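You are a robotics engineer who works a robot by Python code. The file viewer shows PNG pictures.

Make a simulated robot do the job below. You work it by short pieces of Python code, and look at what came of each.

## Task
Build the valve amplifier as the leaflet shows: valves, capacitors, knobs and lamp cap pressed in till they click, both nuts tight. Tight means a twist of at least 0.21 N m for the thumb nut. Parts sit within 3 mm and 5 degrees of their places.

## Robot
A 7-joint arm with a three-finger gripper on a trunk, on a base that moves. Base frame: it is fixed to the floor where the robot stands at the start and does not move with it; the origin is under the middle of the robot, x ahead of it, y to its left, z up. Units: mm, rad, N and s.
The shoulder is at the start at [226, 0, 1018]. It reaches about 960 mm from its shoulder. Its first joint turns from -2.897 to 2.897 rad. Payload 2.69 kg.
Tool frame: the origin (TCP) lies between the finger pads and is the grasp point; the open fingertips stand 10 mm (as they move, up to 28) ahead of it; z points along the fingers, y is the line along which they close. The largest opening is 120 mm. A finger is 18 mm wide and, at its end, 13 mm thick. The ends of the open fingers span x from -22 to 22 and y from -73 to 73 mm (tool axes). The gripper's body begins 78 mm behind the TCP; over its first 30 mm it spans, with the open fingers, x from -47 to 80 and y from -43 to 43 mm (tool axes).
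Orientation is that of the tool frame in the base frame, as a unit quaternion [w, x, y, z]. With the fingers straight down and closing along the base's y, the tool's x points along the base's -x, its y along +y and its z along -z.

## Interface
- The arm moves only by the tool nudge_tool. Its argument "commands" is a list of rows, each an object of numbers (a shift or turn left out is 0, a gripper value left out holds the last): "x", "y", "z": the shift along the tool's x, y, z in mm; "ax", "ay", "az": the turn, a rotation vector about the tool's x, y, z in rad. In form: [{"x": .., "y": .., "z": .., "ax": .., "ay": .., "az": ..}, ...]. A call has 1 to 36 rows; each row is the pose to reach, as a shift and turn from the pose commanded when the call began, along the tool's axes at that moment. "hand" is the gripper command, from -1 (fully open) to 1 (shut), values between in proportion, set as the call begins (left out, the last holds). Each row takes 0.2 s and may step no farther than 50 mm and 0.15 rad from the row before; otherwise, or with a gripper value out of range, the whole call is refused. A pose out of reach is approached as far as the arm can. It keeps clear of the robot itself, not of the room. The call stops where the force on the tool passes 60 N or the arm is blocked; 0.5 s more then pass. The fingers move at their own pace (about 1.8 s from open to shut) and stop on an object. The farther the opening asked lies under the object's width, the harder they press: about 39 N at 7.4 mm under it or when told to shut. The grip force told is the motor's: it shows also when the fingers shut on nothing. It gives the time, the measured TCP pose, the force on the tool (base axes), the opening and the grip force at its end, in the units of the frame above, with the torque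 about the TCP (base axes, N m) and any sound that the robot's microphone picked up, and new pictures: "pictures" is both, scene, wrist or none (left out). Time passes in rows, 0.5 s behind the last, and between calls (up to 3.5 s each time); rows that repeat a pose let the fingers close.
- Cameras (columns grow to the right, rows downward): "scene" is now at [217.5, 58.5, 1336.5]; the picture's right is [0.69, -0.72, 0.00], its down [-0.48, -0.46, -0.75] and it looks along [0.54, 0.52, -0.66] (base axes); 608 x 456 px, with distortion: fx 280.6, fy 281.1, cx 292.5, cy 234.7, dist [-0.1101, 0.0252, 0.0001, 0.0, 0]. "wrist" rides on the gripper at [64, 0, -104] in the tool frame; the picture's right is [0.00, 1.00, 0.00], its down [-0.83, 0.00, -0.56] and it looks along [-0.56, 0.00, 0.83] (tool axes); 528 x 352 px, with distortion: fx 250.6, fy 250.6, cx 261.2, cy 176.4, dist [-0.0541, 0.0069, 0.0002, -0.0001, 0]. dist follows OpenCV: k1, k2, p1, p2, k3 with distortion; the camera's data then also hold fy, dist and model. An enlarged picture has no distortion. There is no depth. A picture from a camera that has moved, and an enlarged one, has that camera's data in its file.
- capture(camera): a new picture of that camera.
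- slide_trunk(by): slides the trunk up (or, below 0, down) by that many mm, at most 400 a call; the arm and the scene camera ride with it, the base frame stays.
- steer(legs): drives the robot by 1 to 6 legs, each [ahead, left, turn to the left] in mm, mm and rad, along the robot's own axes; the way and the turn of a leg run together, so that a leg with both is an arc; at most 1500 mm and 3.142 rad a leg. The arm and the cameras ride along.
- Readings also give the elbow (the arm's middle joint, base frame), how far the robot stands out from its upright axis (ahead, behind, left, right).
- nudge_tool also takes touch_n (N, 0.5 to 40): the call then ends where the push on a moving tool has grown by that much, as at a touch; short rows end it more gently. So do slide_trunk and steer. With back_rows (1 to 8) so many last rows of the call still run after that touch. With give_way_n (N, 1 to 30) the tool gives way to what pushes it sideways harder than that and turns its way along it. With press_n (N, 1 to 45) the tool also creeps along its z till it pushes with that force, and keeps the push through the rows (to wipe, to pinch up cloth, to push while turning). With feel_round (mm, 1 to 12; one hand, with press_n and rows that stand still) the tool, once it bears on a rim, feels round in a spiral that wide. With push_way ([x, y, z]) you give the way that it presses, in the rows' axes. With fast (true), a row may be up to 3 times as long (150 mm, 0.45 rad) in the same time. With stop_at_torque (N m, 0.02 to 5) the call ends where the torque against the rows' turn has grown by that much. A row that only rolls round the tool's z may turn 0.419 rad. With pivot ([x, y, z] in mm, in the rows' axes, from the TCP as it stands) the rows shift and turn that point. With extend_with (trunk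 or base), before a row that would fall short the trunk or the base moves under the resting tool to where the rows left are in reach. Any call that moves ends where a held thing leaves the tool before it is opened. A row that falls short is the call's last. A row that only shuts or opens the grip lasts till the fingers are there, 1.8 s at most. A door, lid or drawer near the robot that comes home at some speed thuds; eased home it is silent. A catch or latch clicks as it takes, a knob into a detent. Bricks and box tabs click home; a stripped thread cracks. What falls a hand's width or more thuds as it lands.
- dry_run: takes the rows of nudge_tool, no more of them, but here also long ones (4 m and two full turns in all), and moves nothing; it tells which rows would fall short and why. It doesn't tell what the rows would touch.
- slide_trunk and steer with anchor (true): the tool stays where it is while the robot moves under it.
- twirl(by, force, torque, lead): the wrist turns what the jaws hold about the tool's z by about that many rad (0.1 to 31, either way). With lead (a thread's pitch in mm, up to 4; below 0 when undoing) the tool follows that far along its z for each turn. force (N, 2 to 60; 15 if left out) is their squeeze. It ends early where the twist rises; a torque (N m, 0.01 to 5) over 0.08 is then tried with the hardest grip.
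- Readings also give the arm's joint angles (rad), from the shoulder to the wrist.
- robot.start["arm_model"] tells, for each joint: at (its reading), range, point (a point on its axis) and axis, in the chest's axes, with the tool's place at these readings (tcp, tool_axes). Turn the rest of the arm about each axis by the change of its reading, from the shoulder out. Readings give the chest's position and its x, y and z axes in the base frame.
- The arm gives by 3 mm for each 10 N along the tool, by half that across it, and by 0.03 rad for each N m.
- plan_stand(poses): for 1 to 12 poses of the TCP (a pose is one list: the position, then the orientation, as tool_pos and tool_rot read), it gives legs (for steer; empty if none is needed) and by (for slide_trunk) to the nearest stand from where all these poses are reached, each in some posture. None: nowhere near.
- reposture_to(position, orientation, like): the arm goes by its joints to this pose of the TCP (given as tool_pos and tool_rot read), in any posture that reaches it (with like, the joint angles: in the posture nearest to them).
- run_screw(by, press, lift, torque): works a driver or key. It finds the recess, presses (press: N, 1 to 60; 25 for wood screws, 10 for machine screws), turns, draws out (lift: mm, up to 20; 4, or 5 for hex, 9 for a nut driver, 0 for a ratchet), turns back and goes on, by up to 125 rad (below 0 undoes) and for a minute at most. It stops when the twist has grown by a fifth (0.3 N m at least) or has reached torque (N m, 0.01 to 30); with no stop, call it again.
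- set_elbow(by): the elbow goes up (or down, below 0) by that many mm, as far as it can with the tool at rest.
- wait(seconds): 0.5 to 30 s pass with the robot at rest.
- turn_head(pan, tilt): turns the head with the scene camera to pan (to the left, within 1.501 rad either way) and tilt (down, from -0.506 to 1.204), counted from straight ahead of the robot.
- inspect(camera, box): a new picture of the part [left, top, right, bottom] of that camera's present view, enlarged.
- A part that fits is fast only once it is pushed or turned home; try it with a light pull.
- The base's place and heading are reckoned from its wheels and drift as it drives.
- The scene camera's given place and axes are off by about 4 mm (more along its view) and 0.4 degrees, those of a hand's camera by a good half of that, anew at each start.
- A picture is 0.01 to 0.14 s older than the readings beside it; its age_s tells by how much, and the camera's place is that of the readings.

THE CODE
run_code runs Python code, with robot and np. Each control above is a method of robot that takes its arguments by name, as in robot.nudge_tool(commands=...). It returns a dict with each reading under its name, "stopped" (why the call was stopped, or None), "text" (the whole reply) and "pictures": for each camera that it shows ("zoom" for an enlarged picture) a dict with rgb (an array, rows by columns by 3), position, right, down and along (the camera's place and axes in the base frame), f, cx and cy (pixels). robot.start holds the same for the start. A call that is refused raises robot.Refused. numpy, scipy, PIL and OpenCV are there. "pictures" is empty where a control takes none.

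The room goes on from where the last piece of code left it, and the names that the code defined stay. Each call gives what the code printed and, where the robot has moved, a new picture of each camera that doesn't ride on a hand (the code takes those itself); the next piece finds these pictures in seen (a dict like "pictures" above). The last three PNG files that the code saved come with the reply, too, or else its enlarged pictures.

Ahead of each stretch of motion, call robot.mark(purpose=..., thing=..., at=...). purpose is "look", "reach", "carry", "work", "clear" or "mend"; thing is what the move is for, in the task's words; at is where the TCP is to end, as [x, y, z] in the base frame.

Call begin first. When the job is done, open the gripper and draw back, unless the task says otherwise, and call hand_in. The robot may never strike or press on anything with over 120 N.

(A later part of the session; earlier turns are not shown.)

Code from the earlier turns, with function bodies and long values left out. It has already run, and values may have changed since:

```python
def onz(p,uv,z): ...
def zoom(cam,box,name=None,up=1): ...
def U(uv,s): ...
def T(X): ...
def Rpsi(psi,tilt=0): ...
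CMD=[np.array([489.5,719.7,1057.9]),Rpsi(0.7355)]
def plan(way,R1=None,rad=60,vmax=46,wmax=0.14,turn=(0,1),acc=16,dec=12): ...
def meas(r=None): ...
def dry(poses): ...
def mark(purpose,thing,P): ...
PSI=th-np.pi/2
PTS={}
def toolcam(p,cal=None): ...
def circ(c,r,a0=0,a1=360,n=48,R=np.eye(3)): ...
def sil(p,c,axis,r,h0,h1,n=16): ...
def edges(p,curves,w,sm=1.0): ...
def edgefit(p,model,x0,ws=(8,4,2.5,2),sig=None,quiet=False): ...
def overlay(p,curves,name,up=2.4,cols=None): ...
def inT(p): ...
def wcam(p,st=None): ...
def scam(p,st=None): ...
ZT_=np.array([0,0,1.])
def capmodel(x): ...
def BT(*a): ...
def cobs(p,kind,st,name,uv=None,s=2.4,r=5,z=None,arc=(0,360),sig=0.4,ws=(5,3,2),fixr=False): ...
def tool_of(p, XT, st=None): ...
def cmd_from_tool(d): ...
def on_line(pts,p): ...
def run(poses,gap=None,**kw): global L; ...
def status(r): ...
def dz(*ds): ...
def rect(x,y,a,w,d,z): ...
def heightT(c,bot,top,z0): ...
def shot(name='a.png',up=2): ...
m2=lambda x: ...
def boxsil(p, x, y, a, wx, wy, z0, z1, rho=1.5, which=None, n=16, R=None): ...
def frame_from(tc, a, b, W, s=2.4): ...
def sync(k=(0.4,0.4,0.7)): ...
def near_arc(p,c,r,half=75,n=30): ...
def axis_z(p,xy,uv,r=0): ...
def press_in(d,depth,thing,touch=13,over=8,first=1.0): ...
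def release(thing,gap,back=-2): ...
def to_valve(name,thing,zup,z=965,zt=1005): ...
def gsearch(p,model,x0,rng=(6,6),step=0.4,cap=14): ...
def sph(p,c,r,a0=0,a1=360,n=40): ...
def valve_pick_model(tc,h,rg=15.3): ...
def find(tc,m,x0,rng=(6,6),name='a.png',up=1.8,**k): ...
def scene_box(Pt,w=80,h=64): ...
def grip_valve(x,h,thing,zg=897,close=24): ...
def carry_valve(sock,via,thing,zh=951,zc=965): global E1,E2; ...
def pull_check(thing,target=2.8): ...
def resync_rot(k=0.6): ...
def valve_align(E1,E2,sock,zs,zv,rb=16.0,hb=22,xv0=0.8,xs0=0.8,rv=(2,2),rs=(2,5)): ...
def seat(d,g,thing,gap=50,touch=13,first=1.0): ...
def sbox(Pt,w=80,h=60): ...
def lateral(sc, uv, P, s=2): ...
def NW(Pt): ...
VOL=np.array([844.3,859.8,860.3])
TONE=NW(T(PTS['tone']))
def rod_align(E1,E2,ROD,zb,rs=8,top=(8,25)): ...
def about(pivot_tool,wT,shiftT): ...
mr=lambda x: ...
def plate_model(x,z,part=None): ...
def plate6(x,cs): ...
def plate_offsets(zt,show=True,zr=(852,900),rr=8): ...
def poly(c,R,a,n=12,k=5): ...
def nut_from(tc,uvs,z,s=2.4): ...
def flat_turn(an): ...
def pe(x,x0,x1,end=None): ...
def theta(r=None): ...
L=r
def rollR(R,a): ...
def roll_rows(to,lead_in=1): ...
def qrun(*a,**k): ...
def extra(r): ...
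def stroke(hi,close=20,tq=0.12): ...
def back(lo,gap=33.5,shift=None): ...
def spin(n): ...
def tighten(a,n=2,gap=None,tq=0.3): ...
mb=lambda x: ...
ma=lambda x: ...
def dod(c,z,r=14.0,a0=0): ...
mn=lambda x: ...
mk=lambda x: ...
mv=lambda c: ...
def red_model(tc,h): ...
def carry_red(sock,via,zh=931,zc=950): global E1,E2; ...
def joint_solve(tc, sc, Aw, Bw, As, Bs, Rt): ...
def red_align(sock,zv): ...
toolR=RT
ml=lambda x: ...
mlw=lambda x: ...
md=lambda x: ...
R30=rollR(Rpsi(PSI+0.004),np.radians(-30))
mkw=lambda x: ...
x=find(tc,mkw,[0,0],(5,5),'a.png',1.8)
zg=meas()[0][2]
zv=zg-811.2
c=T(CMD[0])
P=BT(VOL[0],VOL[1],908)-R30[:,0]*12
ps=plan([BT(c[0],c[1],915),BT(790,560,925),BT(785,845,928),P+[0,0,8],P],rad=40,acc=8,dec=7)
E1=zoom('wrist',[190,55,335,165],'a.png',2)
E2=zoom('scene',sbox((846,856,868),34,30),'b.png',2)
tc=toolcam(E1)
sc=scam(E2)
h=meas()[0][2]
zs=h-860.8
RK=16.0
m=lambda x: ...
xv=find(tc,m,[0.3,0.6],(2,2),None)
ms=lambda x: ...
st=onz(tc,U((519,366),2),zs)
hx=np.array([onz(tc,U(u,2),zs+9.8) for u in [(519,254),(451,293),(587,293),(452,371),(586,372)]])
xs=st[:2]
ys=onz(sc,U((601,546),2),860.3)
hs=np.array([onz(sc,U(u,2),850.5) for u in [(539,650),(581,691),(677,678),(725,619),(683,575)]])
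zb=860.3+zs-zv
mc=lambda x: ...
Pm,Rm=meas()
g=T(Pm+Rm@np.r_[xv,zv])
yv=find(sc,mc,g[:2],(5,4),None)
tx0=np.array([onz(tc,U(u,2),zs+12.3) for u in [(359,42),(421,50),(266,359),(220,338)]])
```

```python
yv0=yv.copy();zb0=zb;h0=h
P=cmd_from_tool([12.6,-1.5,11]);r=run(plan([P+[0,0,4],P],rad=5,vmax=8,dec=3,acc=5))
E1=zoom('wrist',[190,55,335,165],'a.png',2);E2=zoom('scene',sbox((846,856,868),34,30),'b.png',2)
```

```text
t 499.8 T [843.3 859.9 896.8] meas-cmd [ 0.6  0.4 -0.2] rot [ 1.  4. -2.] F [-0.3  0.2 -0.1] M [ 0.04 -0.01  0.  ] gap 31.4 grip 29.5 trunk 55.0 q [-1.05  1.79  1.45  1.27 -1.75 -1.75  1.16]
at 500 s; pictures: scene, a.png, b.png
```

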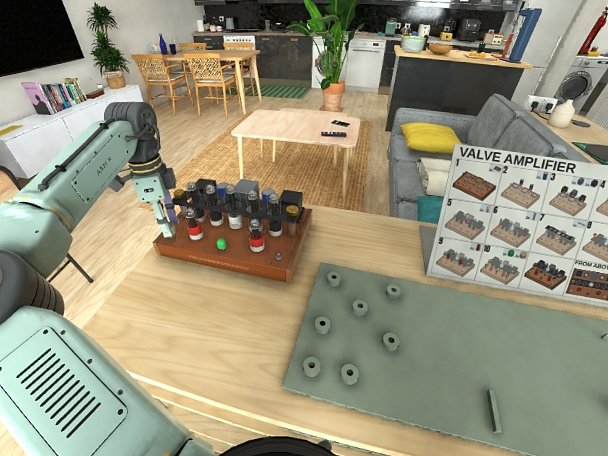

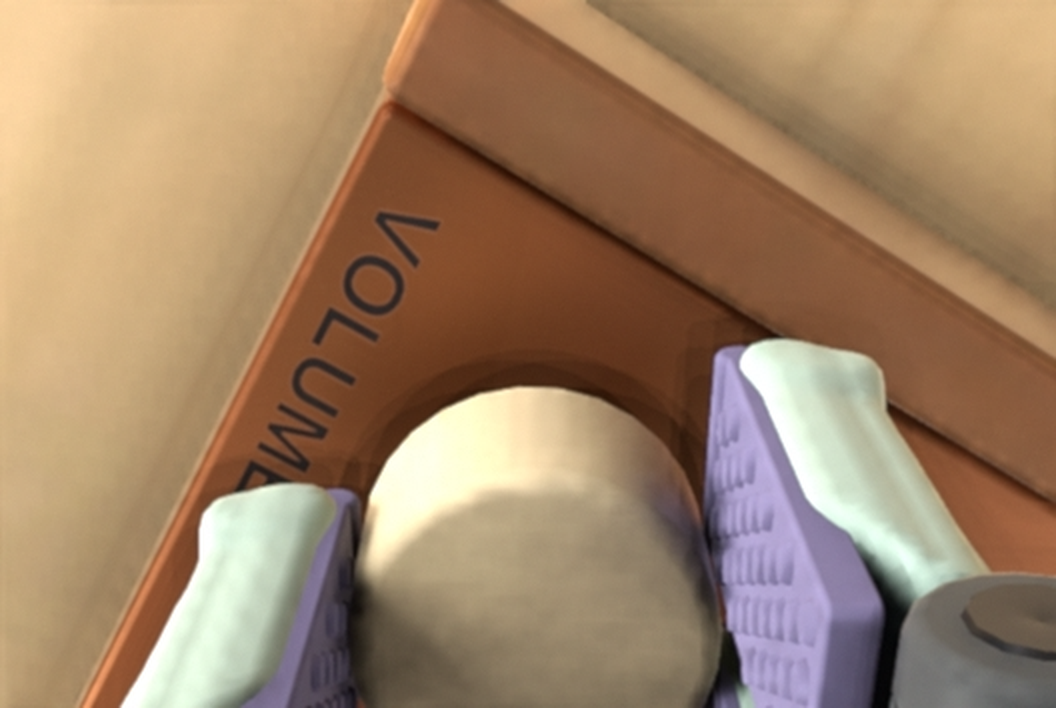

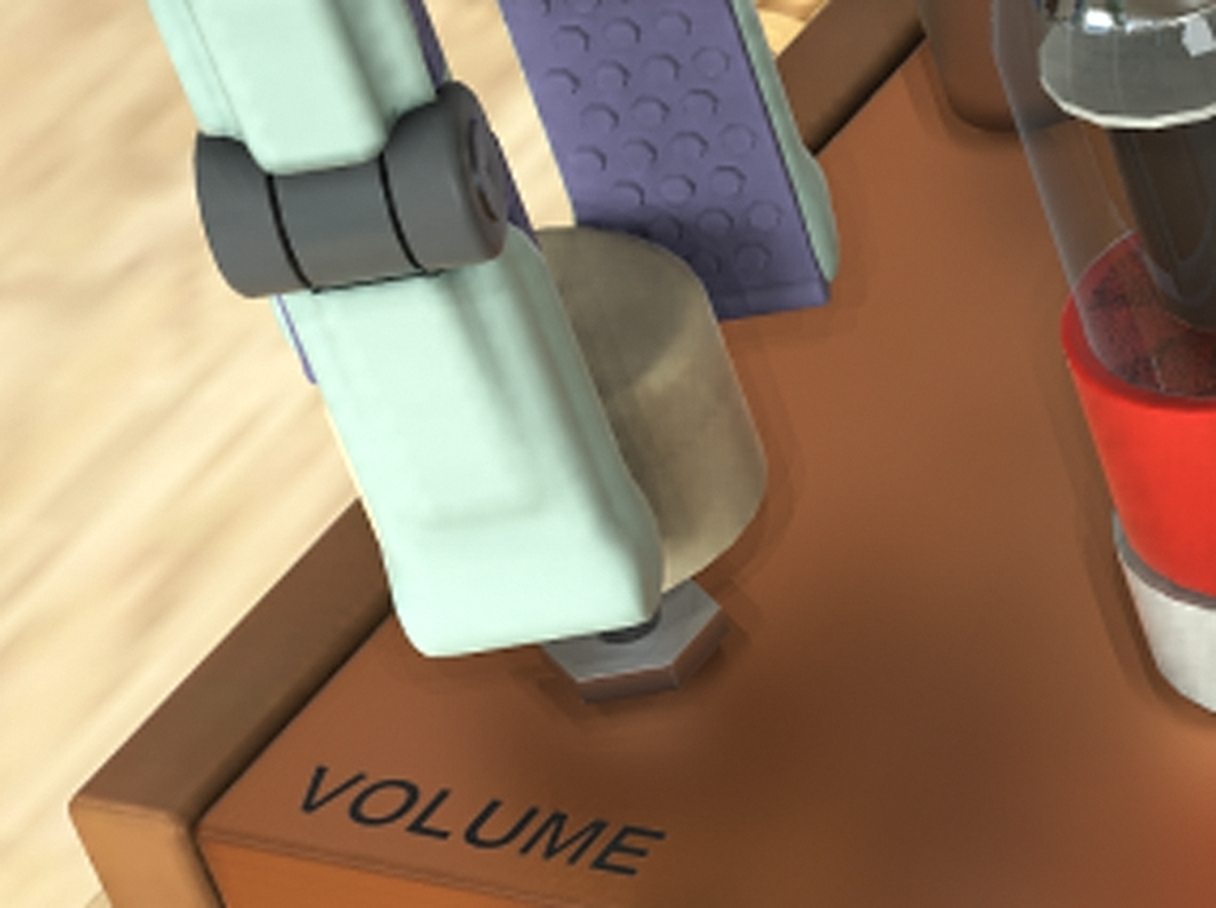

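```python
tc=toolcam(E1);sc=scam(E2);zs1=zs-11.3
tx1=np.array([onz(tc,U(u,2),zs1+12.3) for u in [(377,211),(441,222)]]);sh=(tx1-tx0[:2]).mean(0);print(sh);xs1=xs+sh[:2]
hs1=np.array([onz(sc,U(u,2),850.5) for u in [(577,681),(672,668),(721,609)]]);dsc=(hs1-hs[1:4]).mean(0);ys1=ys+dsc;print(dsc)
zb=860.3+zs1-zv;yv=find(sc,mc,yv0+[-8,10.5],(4,4),None);overlay(sc,mc(yv)+[circ(ys1,2.0)],'b.png',1.6)
print('wrist',xs1-xv,'scene',ys1[:2]-yv,zs1-zv)
d=joint_solve(tc,sc,[*xv,zv],[*xs1,zs1],[*yv,zb],ys1,toolR())
```

```text
[-13.06   2.09 -11.3 ]
[-0.02 -0.04  0.  ]
   fit [840.63 857.  ] inl 42/54 med 0.27
wrist [-1.3   0.73] scene [2.89 2.09] 6.500000000000071
  joint [-0.36  0.73  4.36] res [ 0.03  0.05 -0.05  0.03]
at 500 s; pictures: b.png
```

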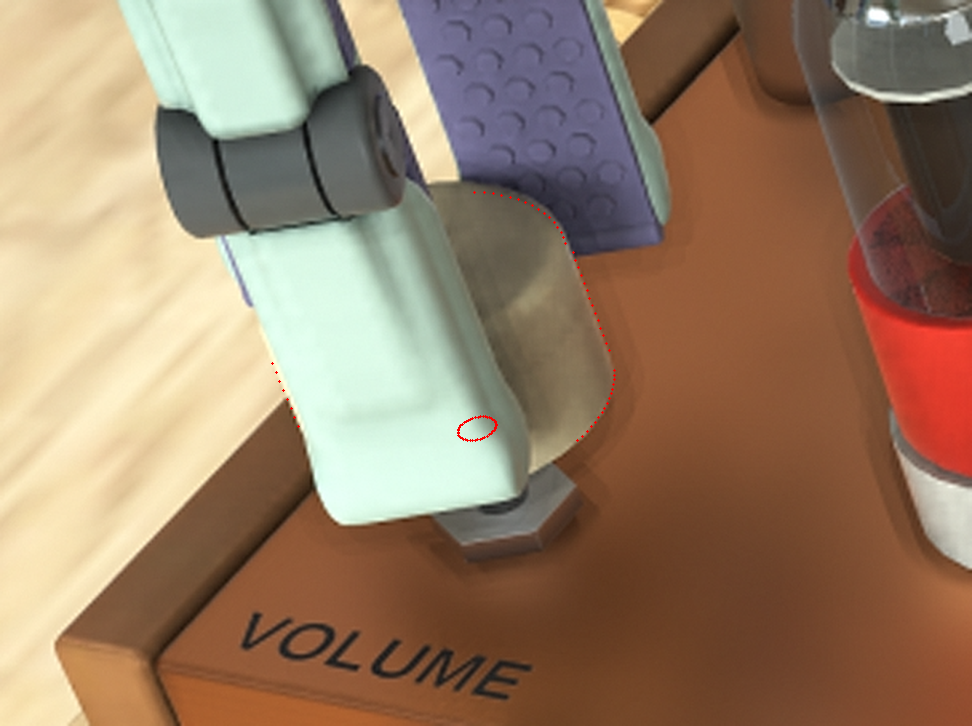

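```python
r=press_in([-0.6,0.9],14,'knob',touch=13)
E2=zoom('scene',sbox((846,856,862),34,30),'b.png',1.6)
```

```text
t 502.1 T [845.5 859.2 884.2] meas-cmd [ 1.7 -0.3  0. ] rot [ 1.  4. -2.] F [-3.2 -0.4  1.4] M [-0.02 -0.   -0.01] gap 31.4 grip 29.7 trunk 55.0 q [-1.05  1.77  1.46  1.28 -1.72 -1.74  1.15]
  >> heard: snap
  >> stopped in row 7: the force on the tool changed by as much as was asked; the commanded pose now lies on the row's line, as far along as the tool got
at 502 s; pictures: scene, b.png
```

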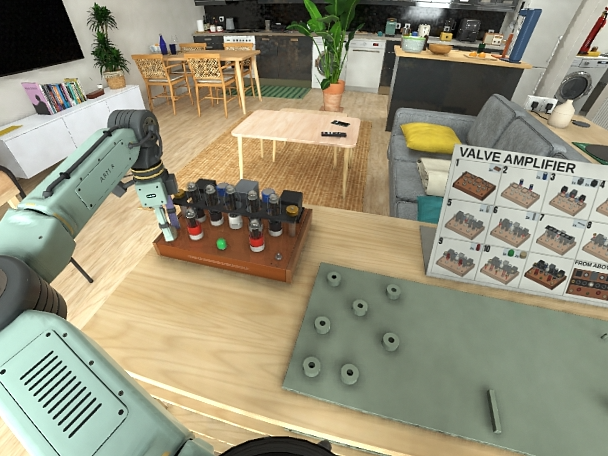

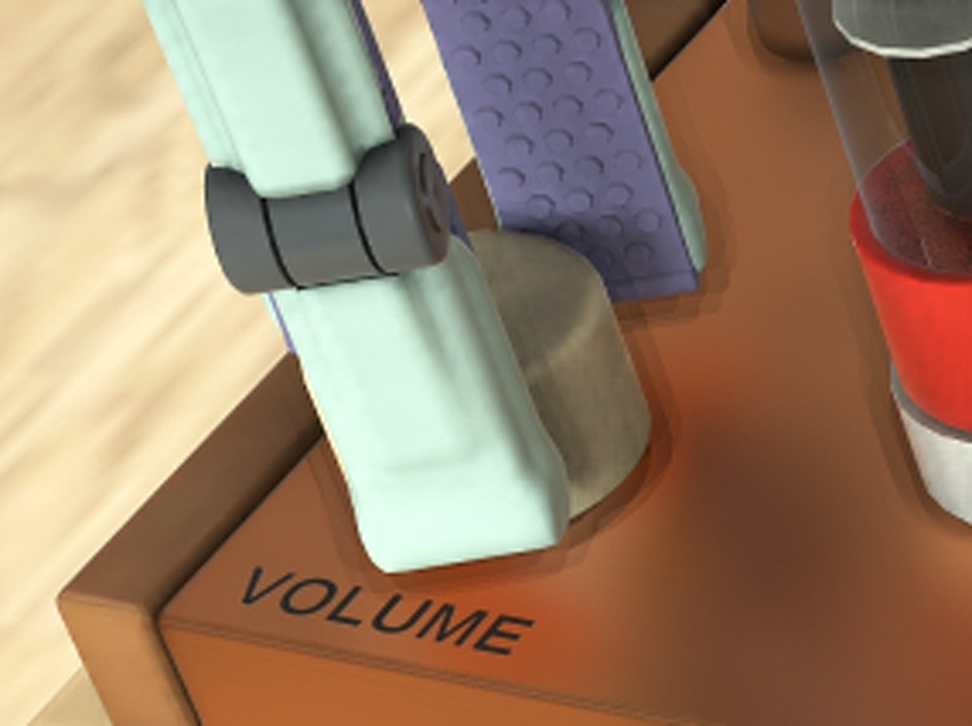

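```python
ok,f=pull_check('knob',target=2.0);assert ok
r=release('knob',45);assert 'pop' not in r['text']
sync((0.4,0.4,0.5));c=T(CMD[0]);v=T(PTS['knobR'])[:2];R0n=Rpsi(PSI+0.004)
way=[BT(c[0]-1,c[1],970),BT(795,630,968),BT(v[0]+7,v[1]+35,922),BT(v[0],v[1],884)]
poses=plan(way,R0n,rad=32,turn=(0.2,0.85),dec=8);print(len(poses));print(np.array([T(a) for a,b in poses]).round()[:8]);dry(poses)
```

```text
t 502.7 T [845.5 859.2 884.2] meas-cmd [ 1.7 -0.3 -1.5] rot [ 1.  4. -6.] F [-1.   0.5 -0.2] M [-0.01  0.   -0.04] gap 31.4 grip 29.2 trunk 55.0 q [-1.06  1.77  1.46  1.28 -1.72 -1.74  1.15]
   pull -0.2 held
t 503.5 T [845.5 859.2 884.2] meas-cmd [ 1.7 -0.3 -1.5] rot [ 1.  4. -6.] F [-0.4  0.1  0.1] M [-0.01  0.03  0.03] gap 45.5 grip 0.1 trunk 55.0 q [-1.06  1.77  1.46  1.28 -1.72 -1.74  1.15]
27
[[844. 859. 894.]
 [844. 859. 919.]
 [843. 855. 958.]
 [834. 815. 970.]
 [825. 771. 969.]
 [816. 727. 969.]
 [806. 683. 968.]
 [797. 640. 968.]]
every row is in reach
at 504 s; pictures: scene
```

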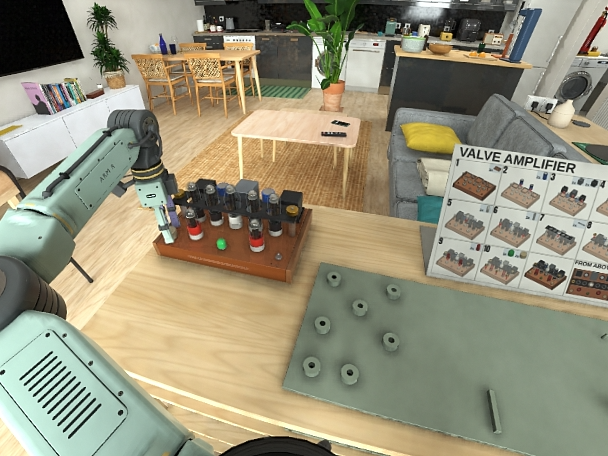

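```python
mark('reach','knob',BT(v[0],v[1],841))
r=run(poses,gap=50);sync()
p=zoom('wrist',[170,40,360,190]);tc=toolcam(p);h=CMD[0][2]
x=find(tc,mkw,[0,0],(8,8),'a.png',1.8);print(x)
E2=zoom('scene',sbox((844,860,860),34,30),'b.png',1.6)
```

```text
t 509.3 T [663.6 -61.2 881.8] meas-cmd [-2.2  1.1 -2.2] rot [ 1.  6. -2.] F [-0.1  0.3  0.8] M [ 0.02 -0.01  0.  ] gap 50.0 grip 0.1 trunk 55.0 q [ 0.7   1.87  1.55  1.46 -1.87 -1.62 -0.24]
   fit [-2.85  1.73] inl 52/60 med 0.25
[-2.85  1.73]
at 509 s; pictures: scene, a.png, b.png
```

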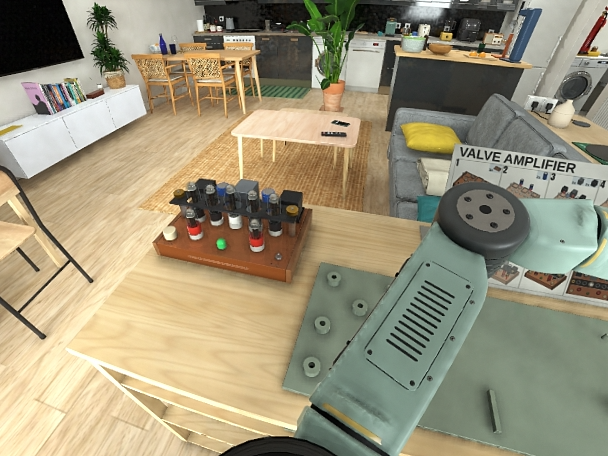

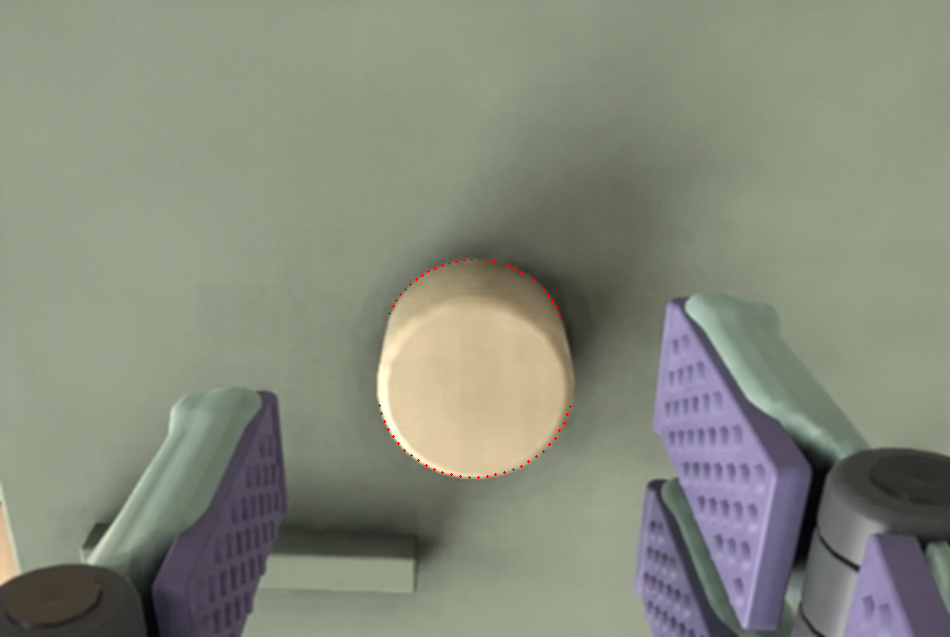

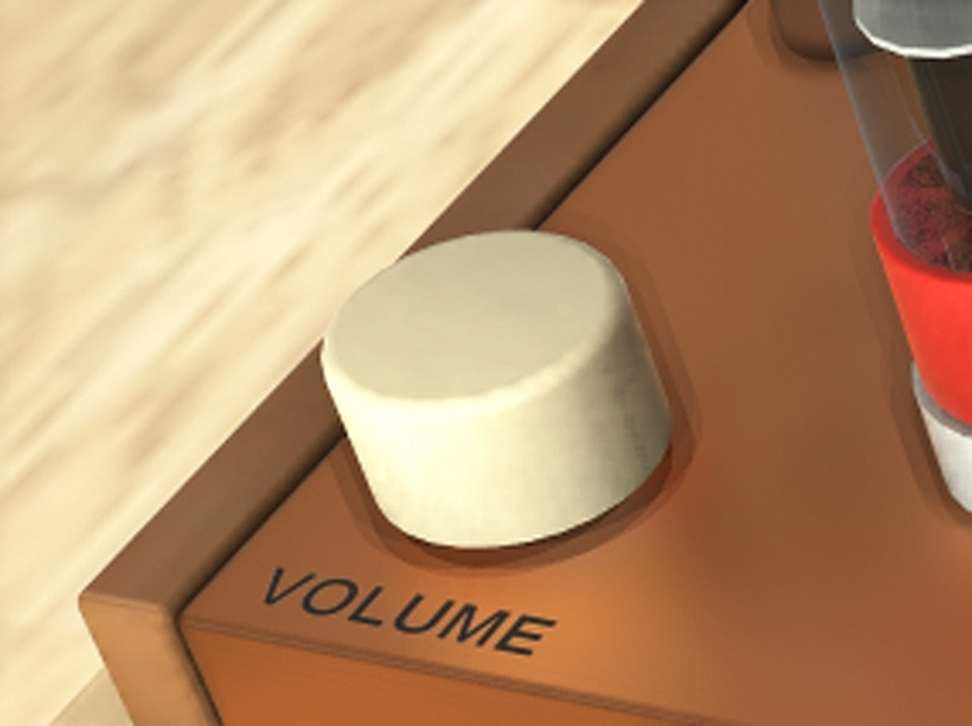

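```python
print(onz(tc,U((300,534),1.8),h-811))
sc=scam(E2);mkb=lambda x:[near_arc(sc,np.array([843.5,859.1,x[0]]),16,70)];print('VOL knob bottom',edgefit(sc,mkb,[851],ws=(8,5,3,2),sig=[9]))
grip_valve([x[0]+0.6,x[1]+0.2],h,'knob',zg=841,close=24.5)
zg=meas()[0][2];zv=zg-811.2;assert 30<L['finger_gap']<35
c=T(CMD[0]);P=BT(TONE[0]-1,TONE[1],908)-R0n[:,0]*13
ps=plan([BT(c[0],c[1],920),BT(825,520,930),P+[0,0,10],P],rad=40,acc=8,dec=7);print(len(ps))
mark('carry','knob',BT(TONE[0],TONE[1],883));run(ps)
E1=zoom('wrist',[190,55,335,165],'a.png',2);E2=zoom('scene',sbox((845,578,868),36,32),'b.png',2)
```

```text
[-41.11 -32.17  71.46]
   fit [850.54] inl 26/30 med 0.52
VOL knob bottom [850.54]
t 510.8 T [666.6 -63.8 839.7] meas-cmd [-0.2  1.1 -1.3] rot [-1.  4. -2.] F [ 0.1 -0.8 -0.1] M [-0.01  0.    0.  ] gap 50.0 grip 0.0 trunk 55.0 q [ 0.7   1.82  1.6   1.48 -1.82 -1.56 -0.26]
t 511.9 T [666.4 -63.9 840. ] meas-cmd [-0.5  1.  -1. ] rot [-1.  4. -2.] F [0.3 0.  0.2] M [-0.02  0.02  0.02] gap 31.1 grip 29.6 trunk 55.0 q [ 0.7   1.82  1.6   1.48 -1.82 -1.56 -0.26]
22
t 516.7 T [845.9 572.  907.9] meas-cmd [ 1.9  0.7 -0.1] rot [ 2.  1. -0.] F [-0.1  0.4  0. ] M [-0.03  0.02 -0.04] gap 31.1 grip 29.9 trunk 55.0 q [-0.89  1.78  1.3   1.87 -1.85 -1.76  0.89]
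at 517 s; pictures: scene, a.png, b.png
```

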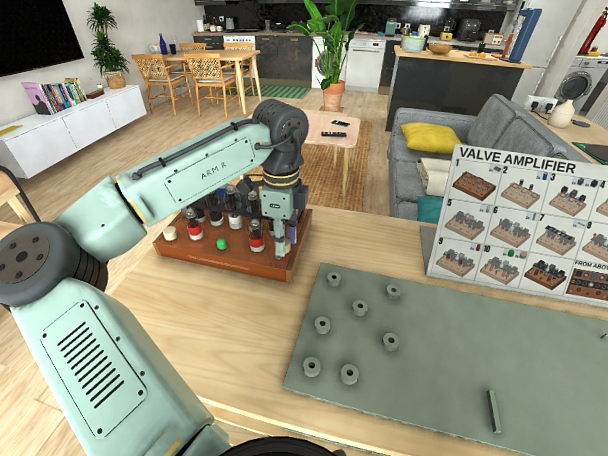

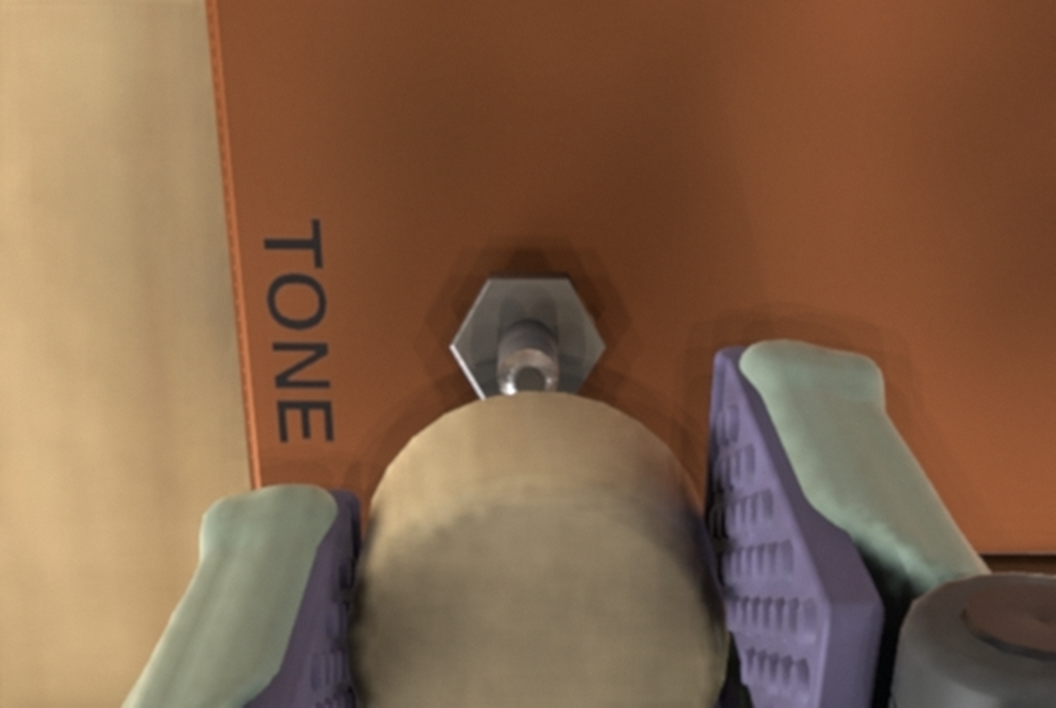

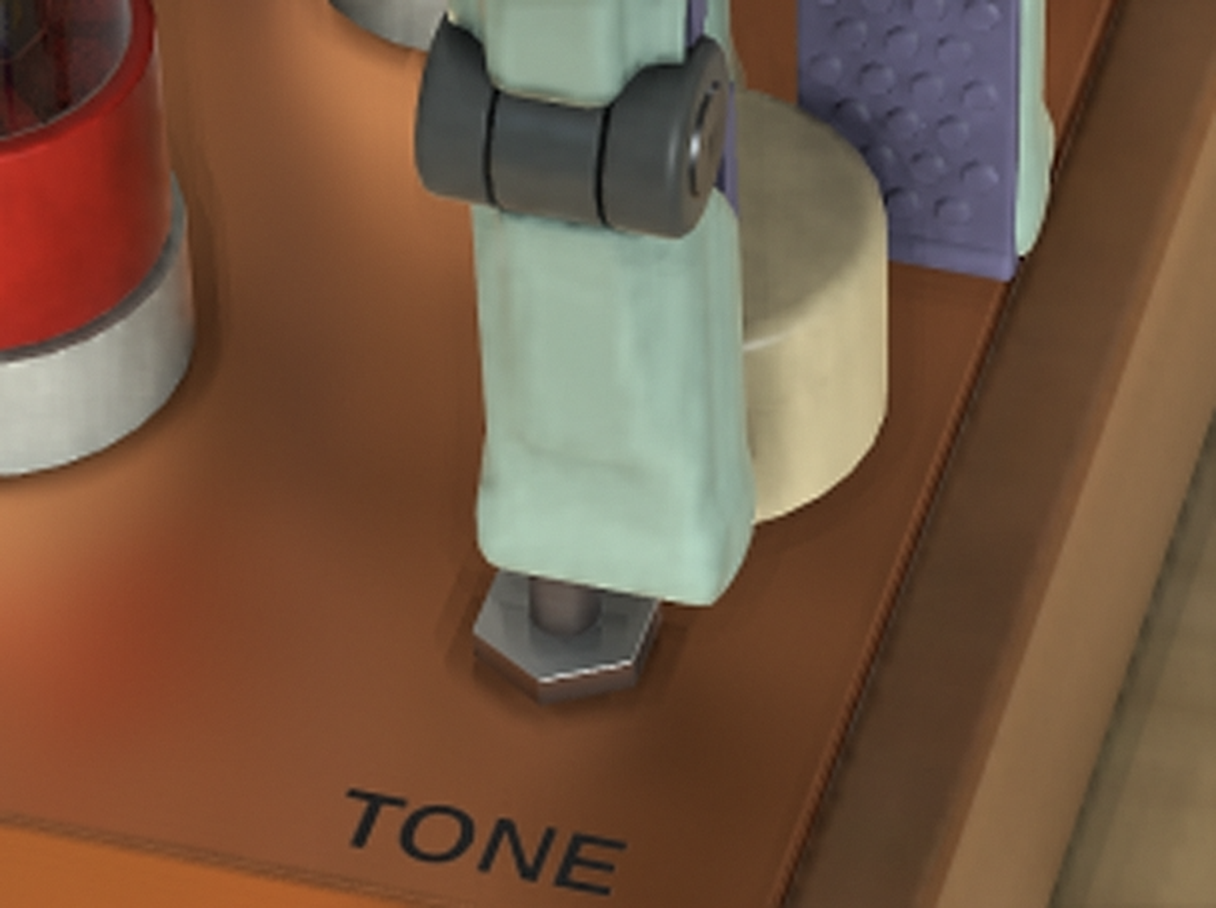

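```python
tc=toolcam(E1);sc=scam(E2);h=meas()[0][2];zs=h-851
m=lambda x:[circ((x[0],x[1],zv),RK,-62,62),circ((x[0],x[1],zv-16.5),RK,75,100,8),circ((x[0],x[1],zv-16.5),RK,-100,-75,8)]
xv=find(tc,m,[0.3,0.6],(2,2),None)
hx=np.array([onz(tc,U(u,2),zs) for u in [(451,347),(605,347),(489,279),(568,279)]]);xs=hx[:2].mean(0)[:2];print('hex',xs,hx[2:].mean(0)[:2]-[6.93,0],'top',onz(tc,U((529,381),2),zs-9.8))
overlay(tc,m(xv)+[circ((*xs,zs),8)],'a.png',1.6)
hs=np.array([onz(sc,U(u,2),850.5) for u in [(474,630),(540,682),(633,662)]]);ys=hs[0]+hs[2]-hs[1];print(ys)
zb=850.5+zs-zv
mc=lambda x:[circ((x[0],x[1],zb),RK,210,270,20)]+sil(sc,[x[0],x[1],zb],ZT_,RK,1,15,14)[:1]+[circ((x[0],x[1],zb+17.2),RK-0.4,-70,-10,16)]
Pm,Rm=meas();g=T(Pm+Rm@np.r_[xv,zv]);yv=find(sc,mc,g[:2],(5,4),None);overlay(sc,mc(yv)+[circ(ys,8.0),circ(ys,3.0)],'b.png',1.6)
print('wrist',xs-xv,'scene',ys[:2]-yv,zs-zv)
d=joint_solve(tc,sc,[*xv,zv],[*xs,zs],[*yv,zb],ys,toolR())
tx0=np.array([onz(tc,U(u,2),zs+2.5) for u in [(319,220),(323,267),(264,243)]]);print(tx0)
```

```text
fit [1.26 0.62] inl 56/64 med 0.15
hex [11.83 -0.13] [11.91 -0.14] top [11.66 -0.03 47.1 ]
[844.17 583.75 850.5 ]
   fit [844.84 572.52] inl 23/50 med 1.09
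wrist [10.57 -0.74] scene [-0.67 11.24] 28.100000000000023
  joint [10.9  -0.86 27.66] res [-0.11 -0.18  0.19 -0.08]
[[ 23.89 -21.33  59.4 ]
 [ 19.2  -21.23  59.4 ]
 [ 21.58 -27.08  59.4 ]]
at 517 s; pictures: a.png, b.png
```

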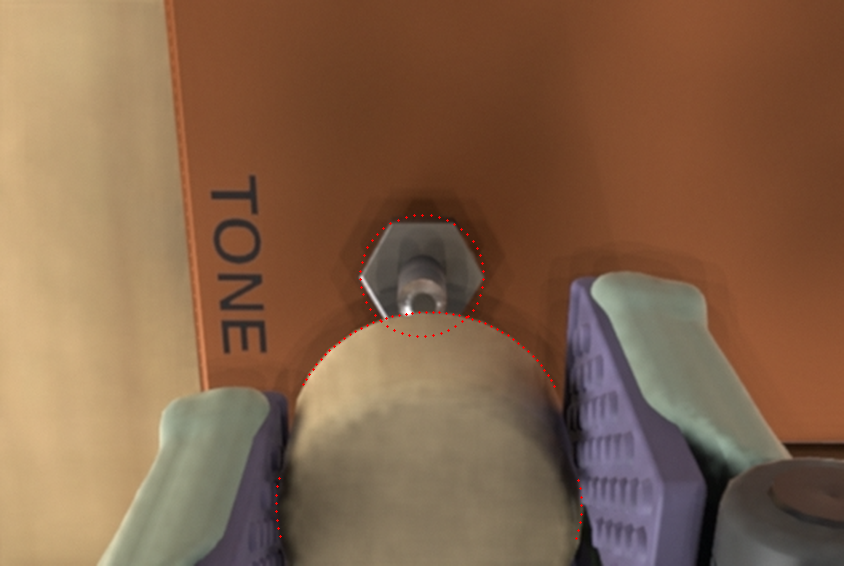

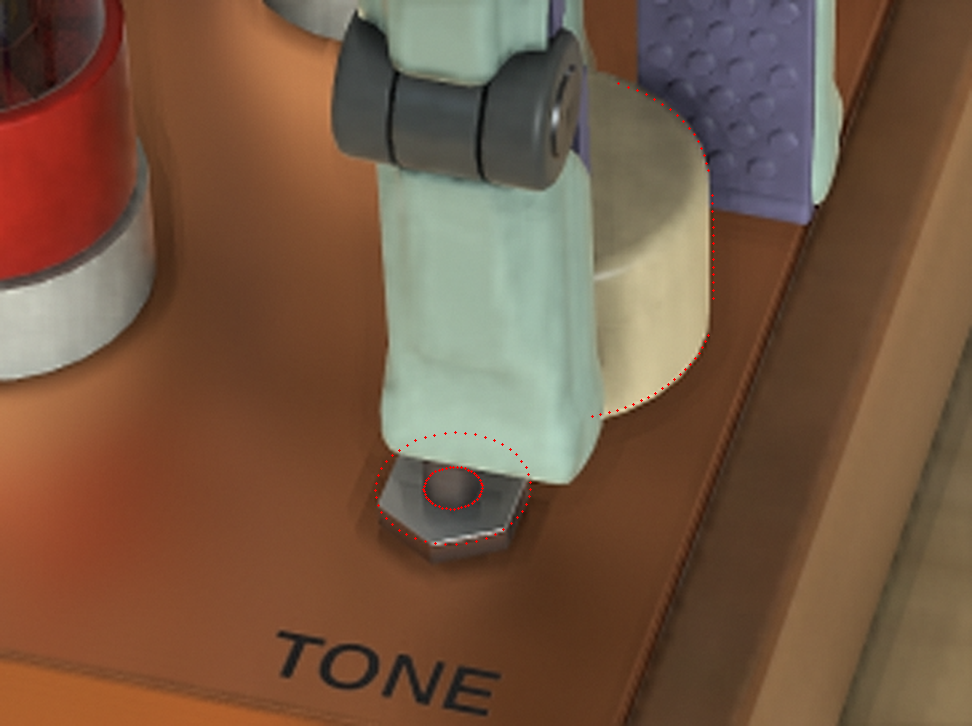

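```python
yv0=yv.copy()
P=cmd_from_tool([10.9,-0.9,13.5]);r=run(plan([P+[0,0,4],P],rad=5,vmax=8,dec=3,acc=5))
E1=zoom('wrist',[190,55,335,165],'a.png',2);E2=zoom('scene',sbox((845,578,868),36,32),'b.png',2)
```

```text
t 517.9 T [844.  581.5 892.8] meas-cmd [ 1.  -0.7 -1.7] rot [ 2.  1. -0.] F [ 0.6 -0.  -0.6] M [-0.   -0.01 -0.01] gap 31.1 grip 29.8 trunk 55.0 q [-0.91  1.76  1.33  1.88 -1.83 -1.74  0.92]
at 518 s; pictures: scene, a.png, b.png
```

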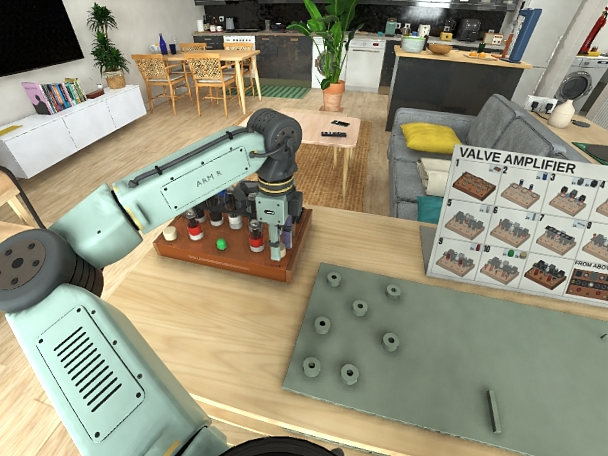

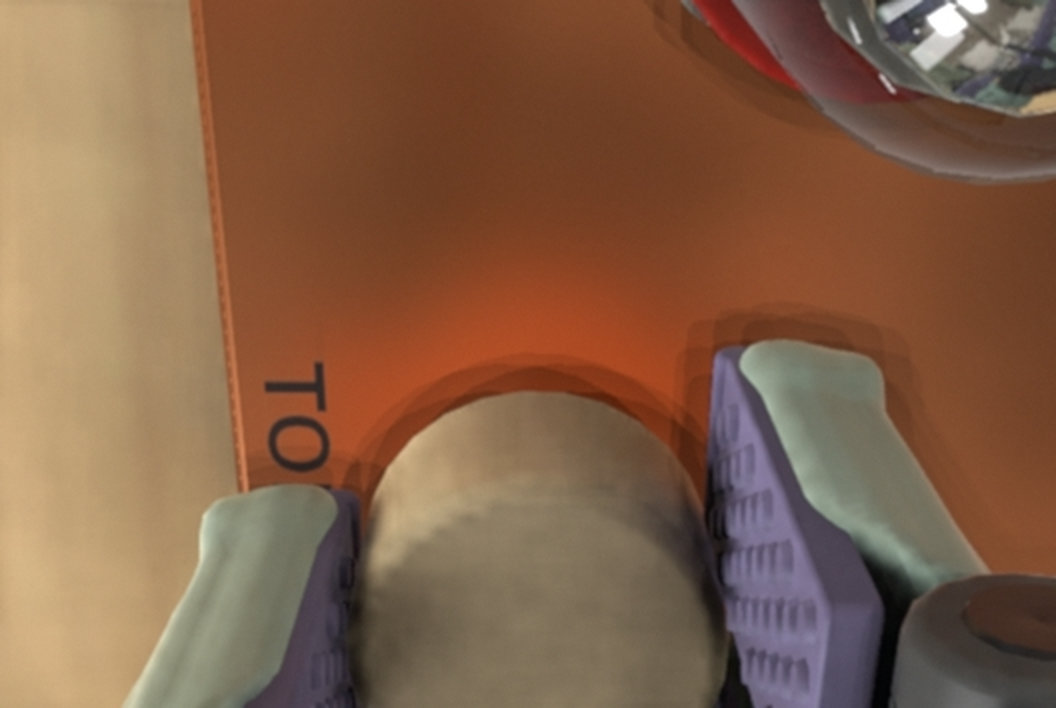

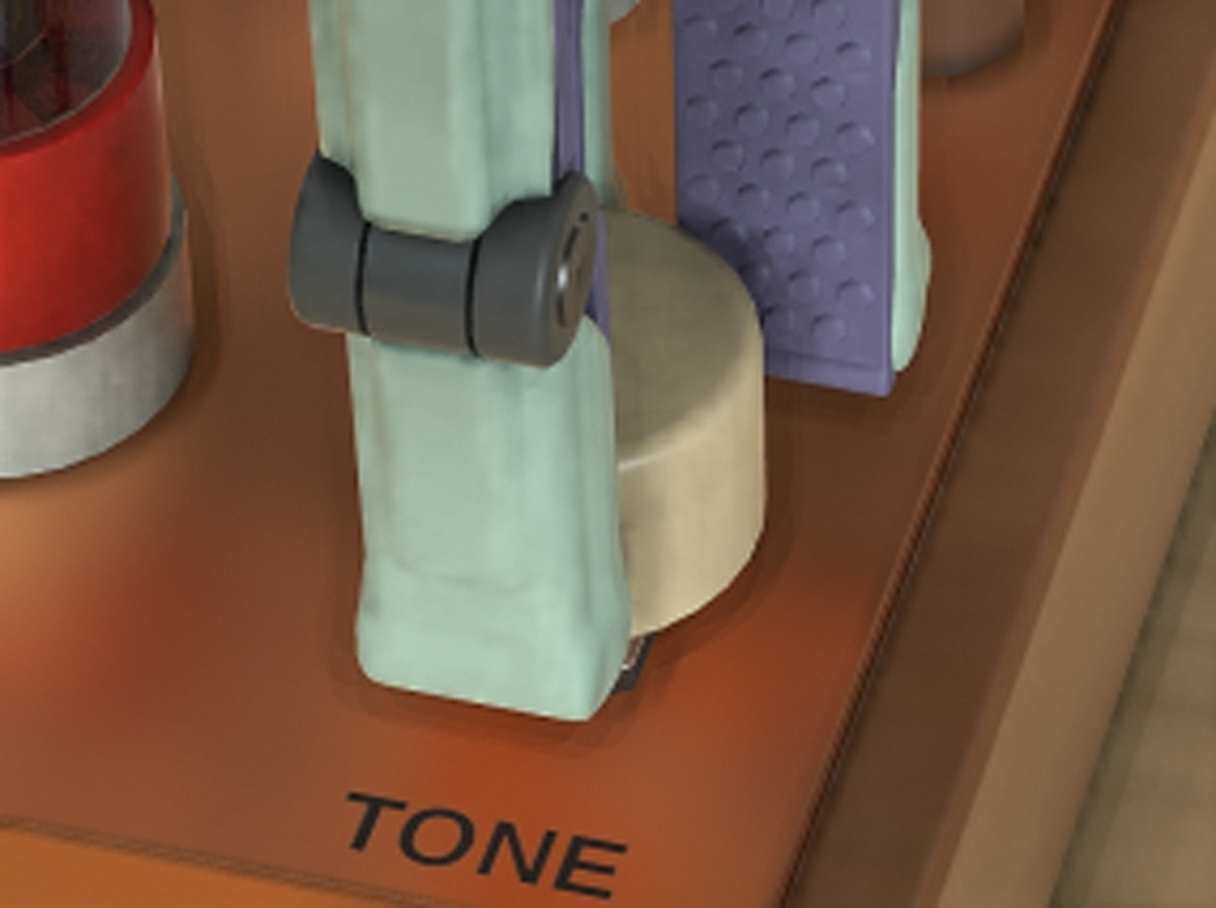

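```python
tc=toolcam(E1);sc=scam(E2);zs1=zs-13.8
tx1=np.array([onz(tc,U(u,2),zs1+2.5) for u in [(322,362),(326,411),(265,386)]]);sh=(tx1-tx0).mean(0);print(sh);xs1=xs+sh[:2]
zb=850.5+zs1-zv;yv=find(sc,mc,yv0+[-1,10.5],(3,3),None);overlay(sc,mc(yv)+[circ(ys,8.0)],'b.png',1.6)
print('wrist',xs1-xv,'scene',ys[:2]-yv,zs1-zv)
d=joint_solve(tc,sc,[*xv,zv],[*xs1,zs1],[*yv,zb],ys,toolR())
```

```text
[-10.07   1.15 -13.8 ]
   fit [842.85 582.65] inl 33/50 med 0.14
wrist [0.5  0.41] scene [1.32 1.11] 14.300000000000026
  joint [ 0.84  0.44 13.39] res [ 0.04  0.06 -0.06  0.03]
at 518 s; pictures: b.png
```

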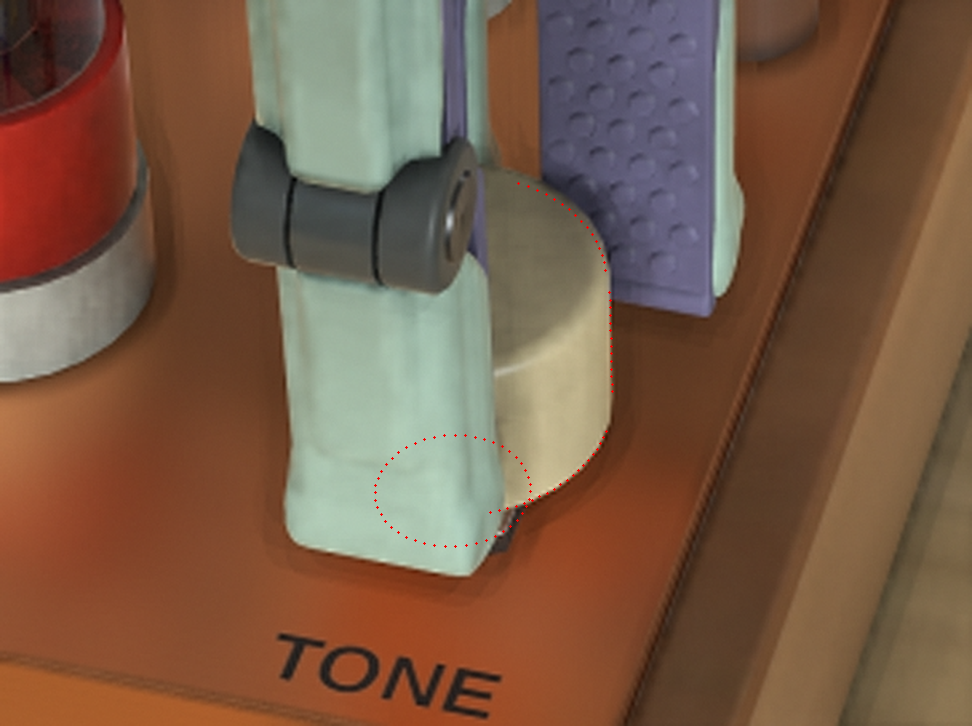

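```python
r=press_in([0.8,0.6],13.5,'knob',touch=13)
E2=zoom('scene',sbox((845,584,862),36,32),'b.png',1.6)
```

```text
t 520.0 T [845.  582.1 881.1] meas-cmd [ 1.3 -0.9  0. ] rot [ 2.  1. -0.] F [ 0.1 -0.2  0.9] M [ 0.07 -0.09 -0.02] gap 31.1 grip 29.8 trunk 54.0 q [-0.92  1.74  1.34  1.89 -1.81 -1.73  0.91]
  >> heard: snap
  >> stopped in row 7: the force on the tool changed by as much as was asked; the commanded pose now lies on the row's line, as far along as the tool got
at 520 s; pictures: scene, b.png
```

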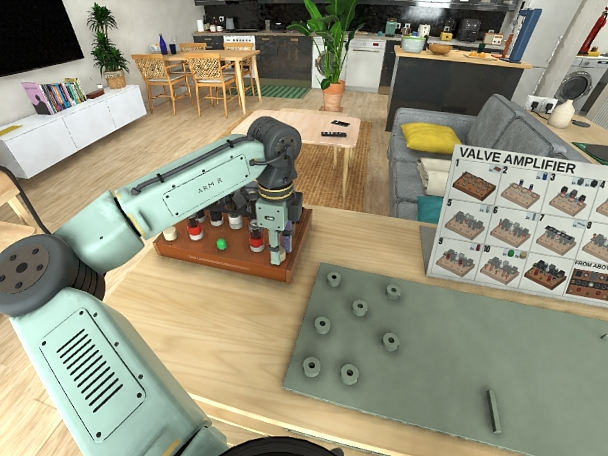

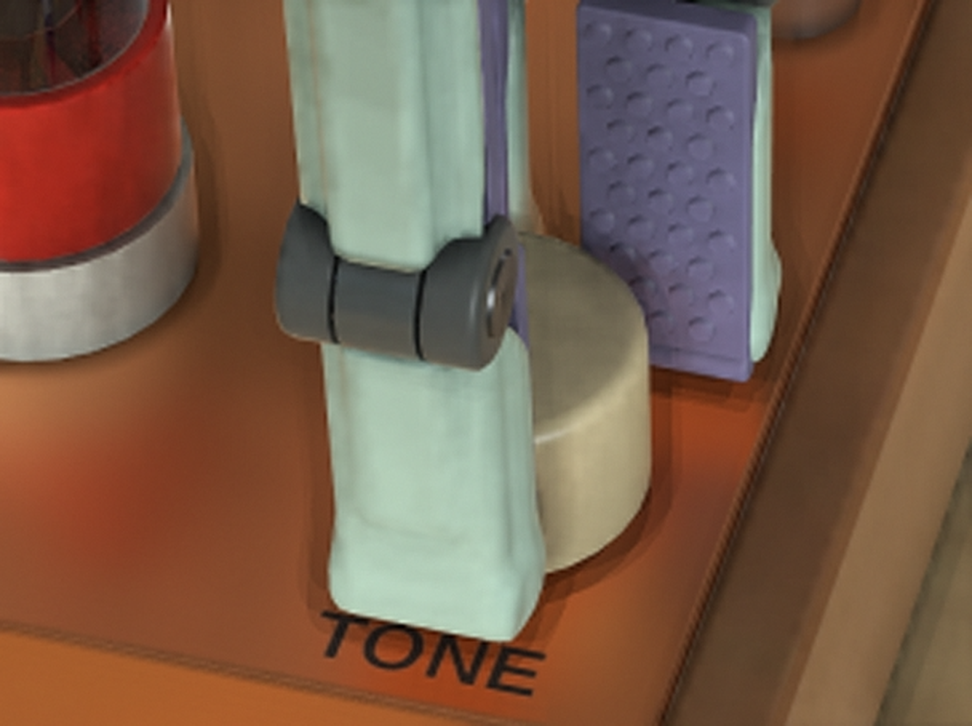

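```python
ok,f=pull_check('knob',target=2.6);assert ok
r=release('knob',46);assert 'pop' not in r['text']
sync((0.4,0.4,0.5));c=T(CMD[0]);P=BT(800,570,1070)
mark('clear','amplifier',P)
r=run(plan([BT(c[0]-1,c[1],950),P],rad=35,dec=10))
zoom('scene',[145,165,320,296],'a.png',2);zoom('wrist',[60,0,528,330],'b.png',2);
```

```text
t 520.6 T [844.9 582.1 881.1] meas-cmd [ 1.3 -0.9 -1.6] rot [ 2.  1. -0.] F [ 3.3  0.2 -2. ] M [ 0.03 -0.06 -0.02] gap 31.1 grip 29.9 trunk 54.0 q [-0.92  1.74  1.34  1.89 -1.8  -1.73  0.91]
   pull -2.0 held
t 521.4 T [842.8 583.2 882.7] meas-cmd [-0.8  0.2  0. ] rot [ 2.  1. -0.] F [ 1.1  0.2 -0.5] M [ 0.01 -0.03  0.  ] gap 45.8 grip 0.1 trunk 54.0 q [-0.92  1.74  1.34  1.89 -1.81 -1.73  0.91]
t 523.5 T [ 800.9  571.6 1069. ] meas-cmd [ 0.9  1.6 -1. ] rot [-1.  4. -0.] F [-1.1  0.  -0.1] M [-0.04  0.01 -0.02] gap 45.8 grip 0.0 trunk 54.0 q [-0.95  2.03  1.07  1.71 -2.14 -1.94  0.94]
at 524 s; pictures: scene, a.png, b.png
```

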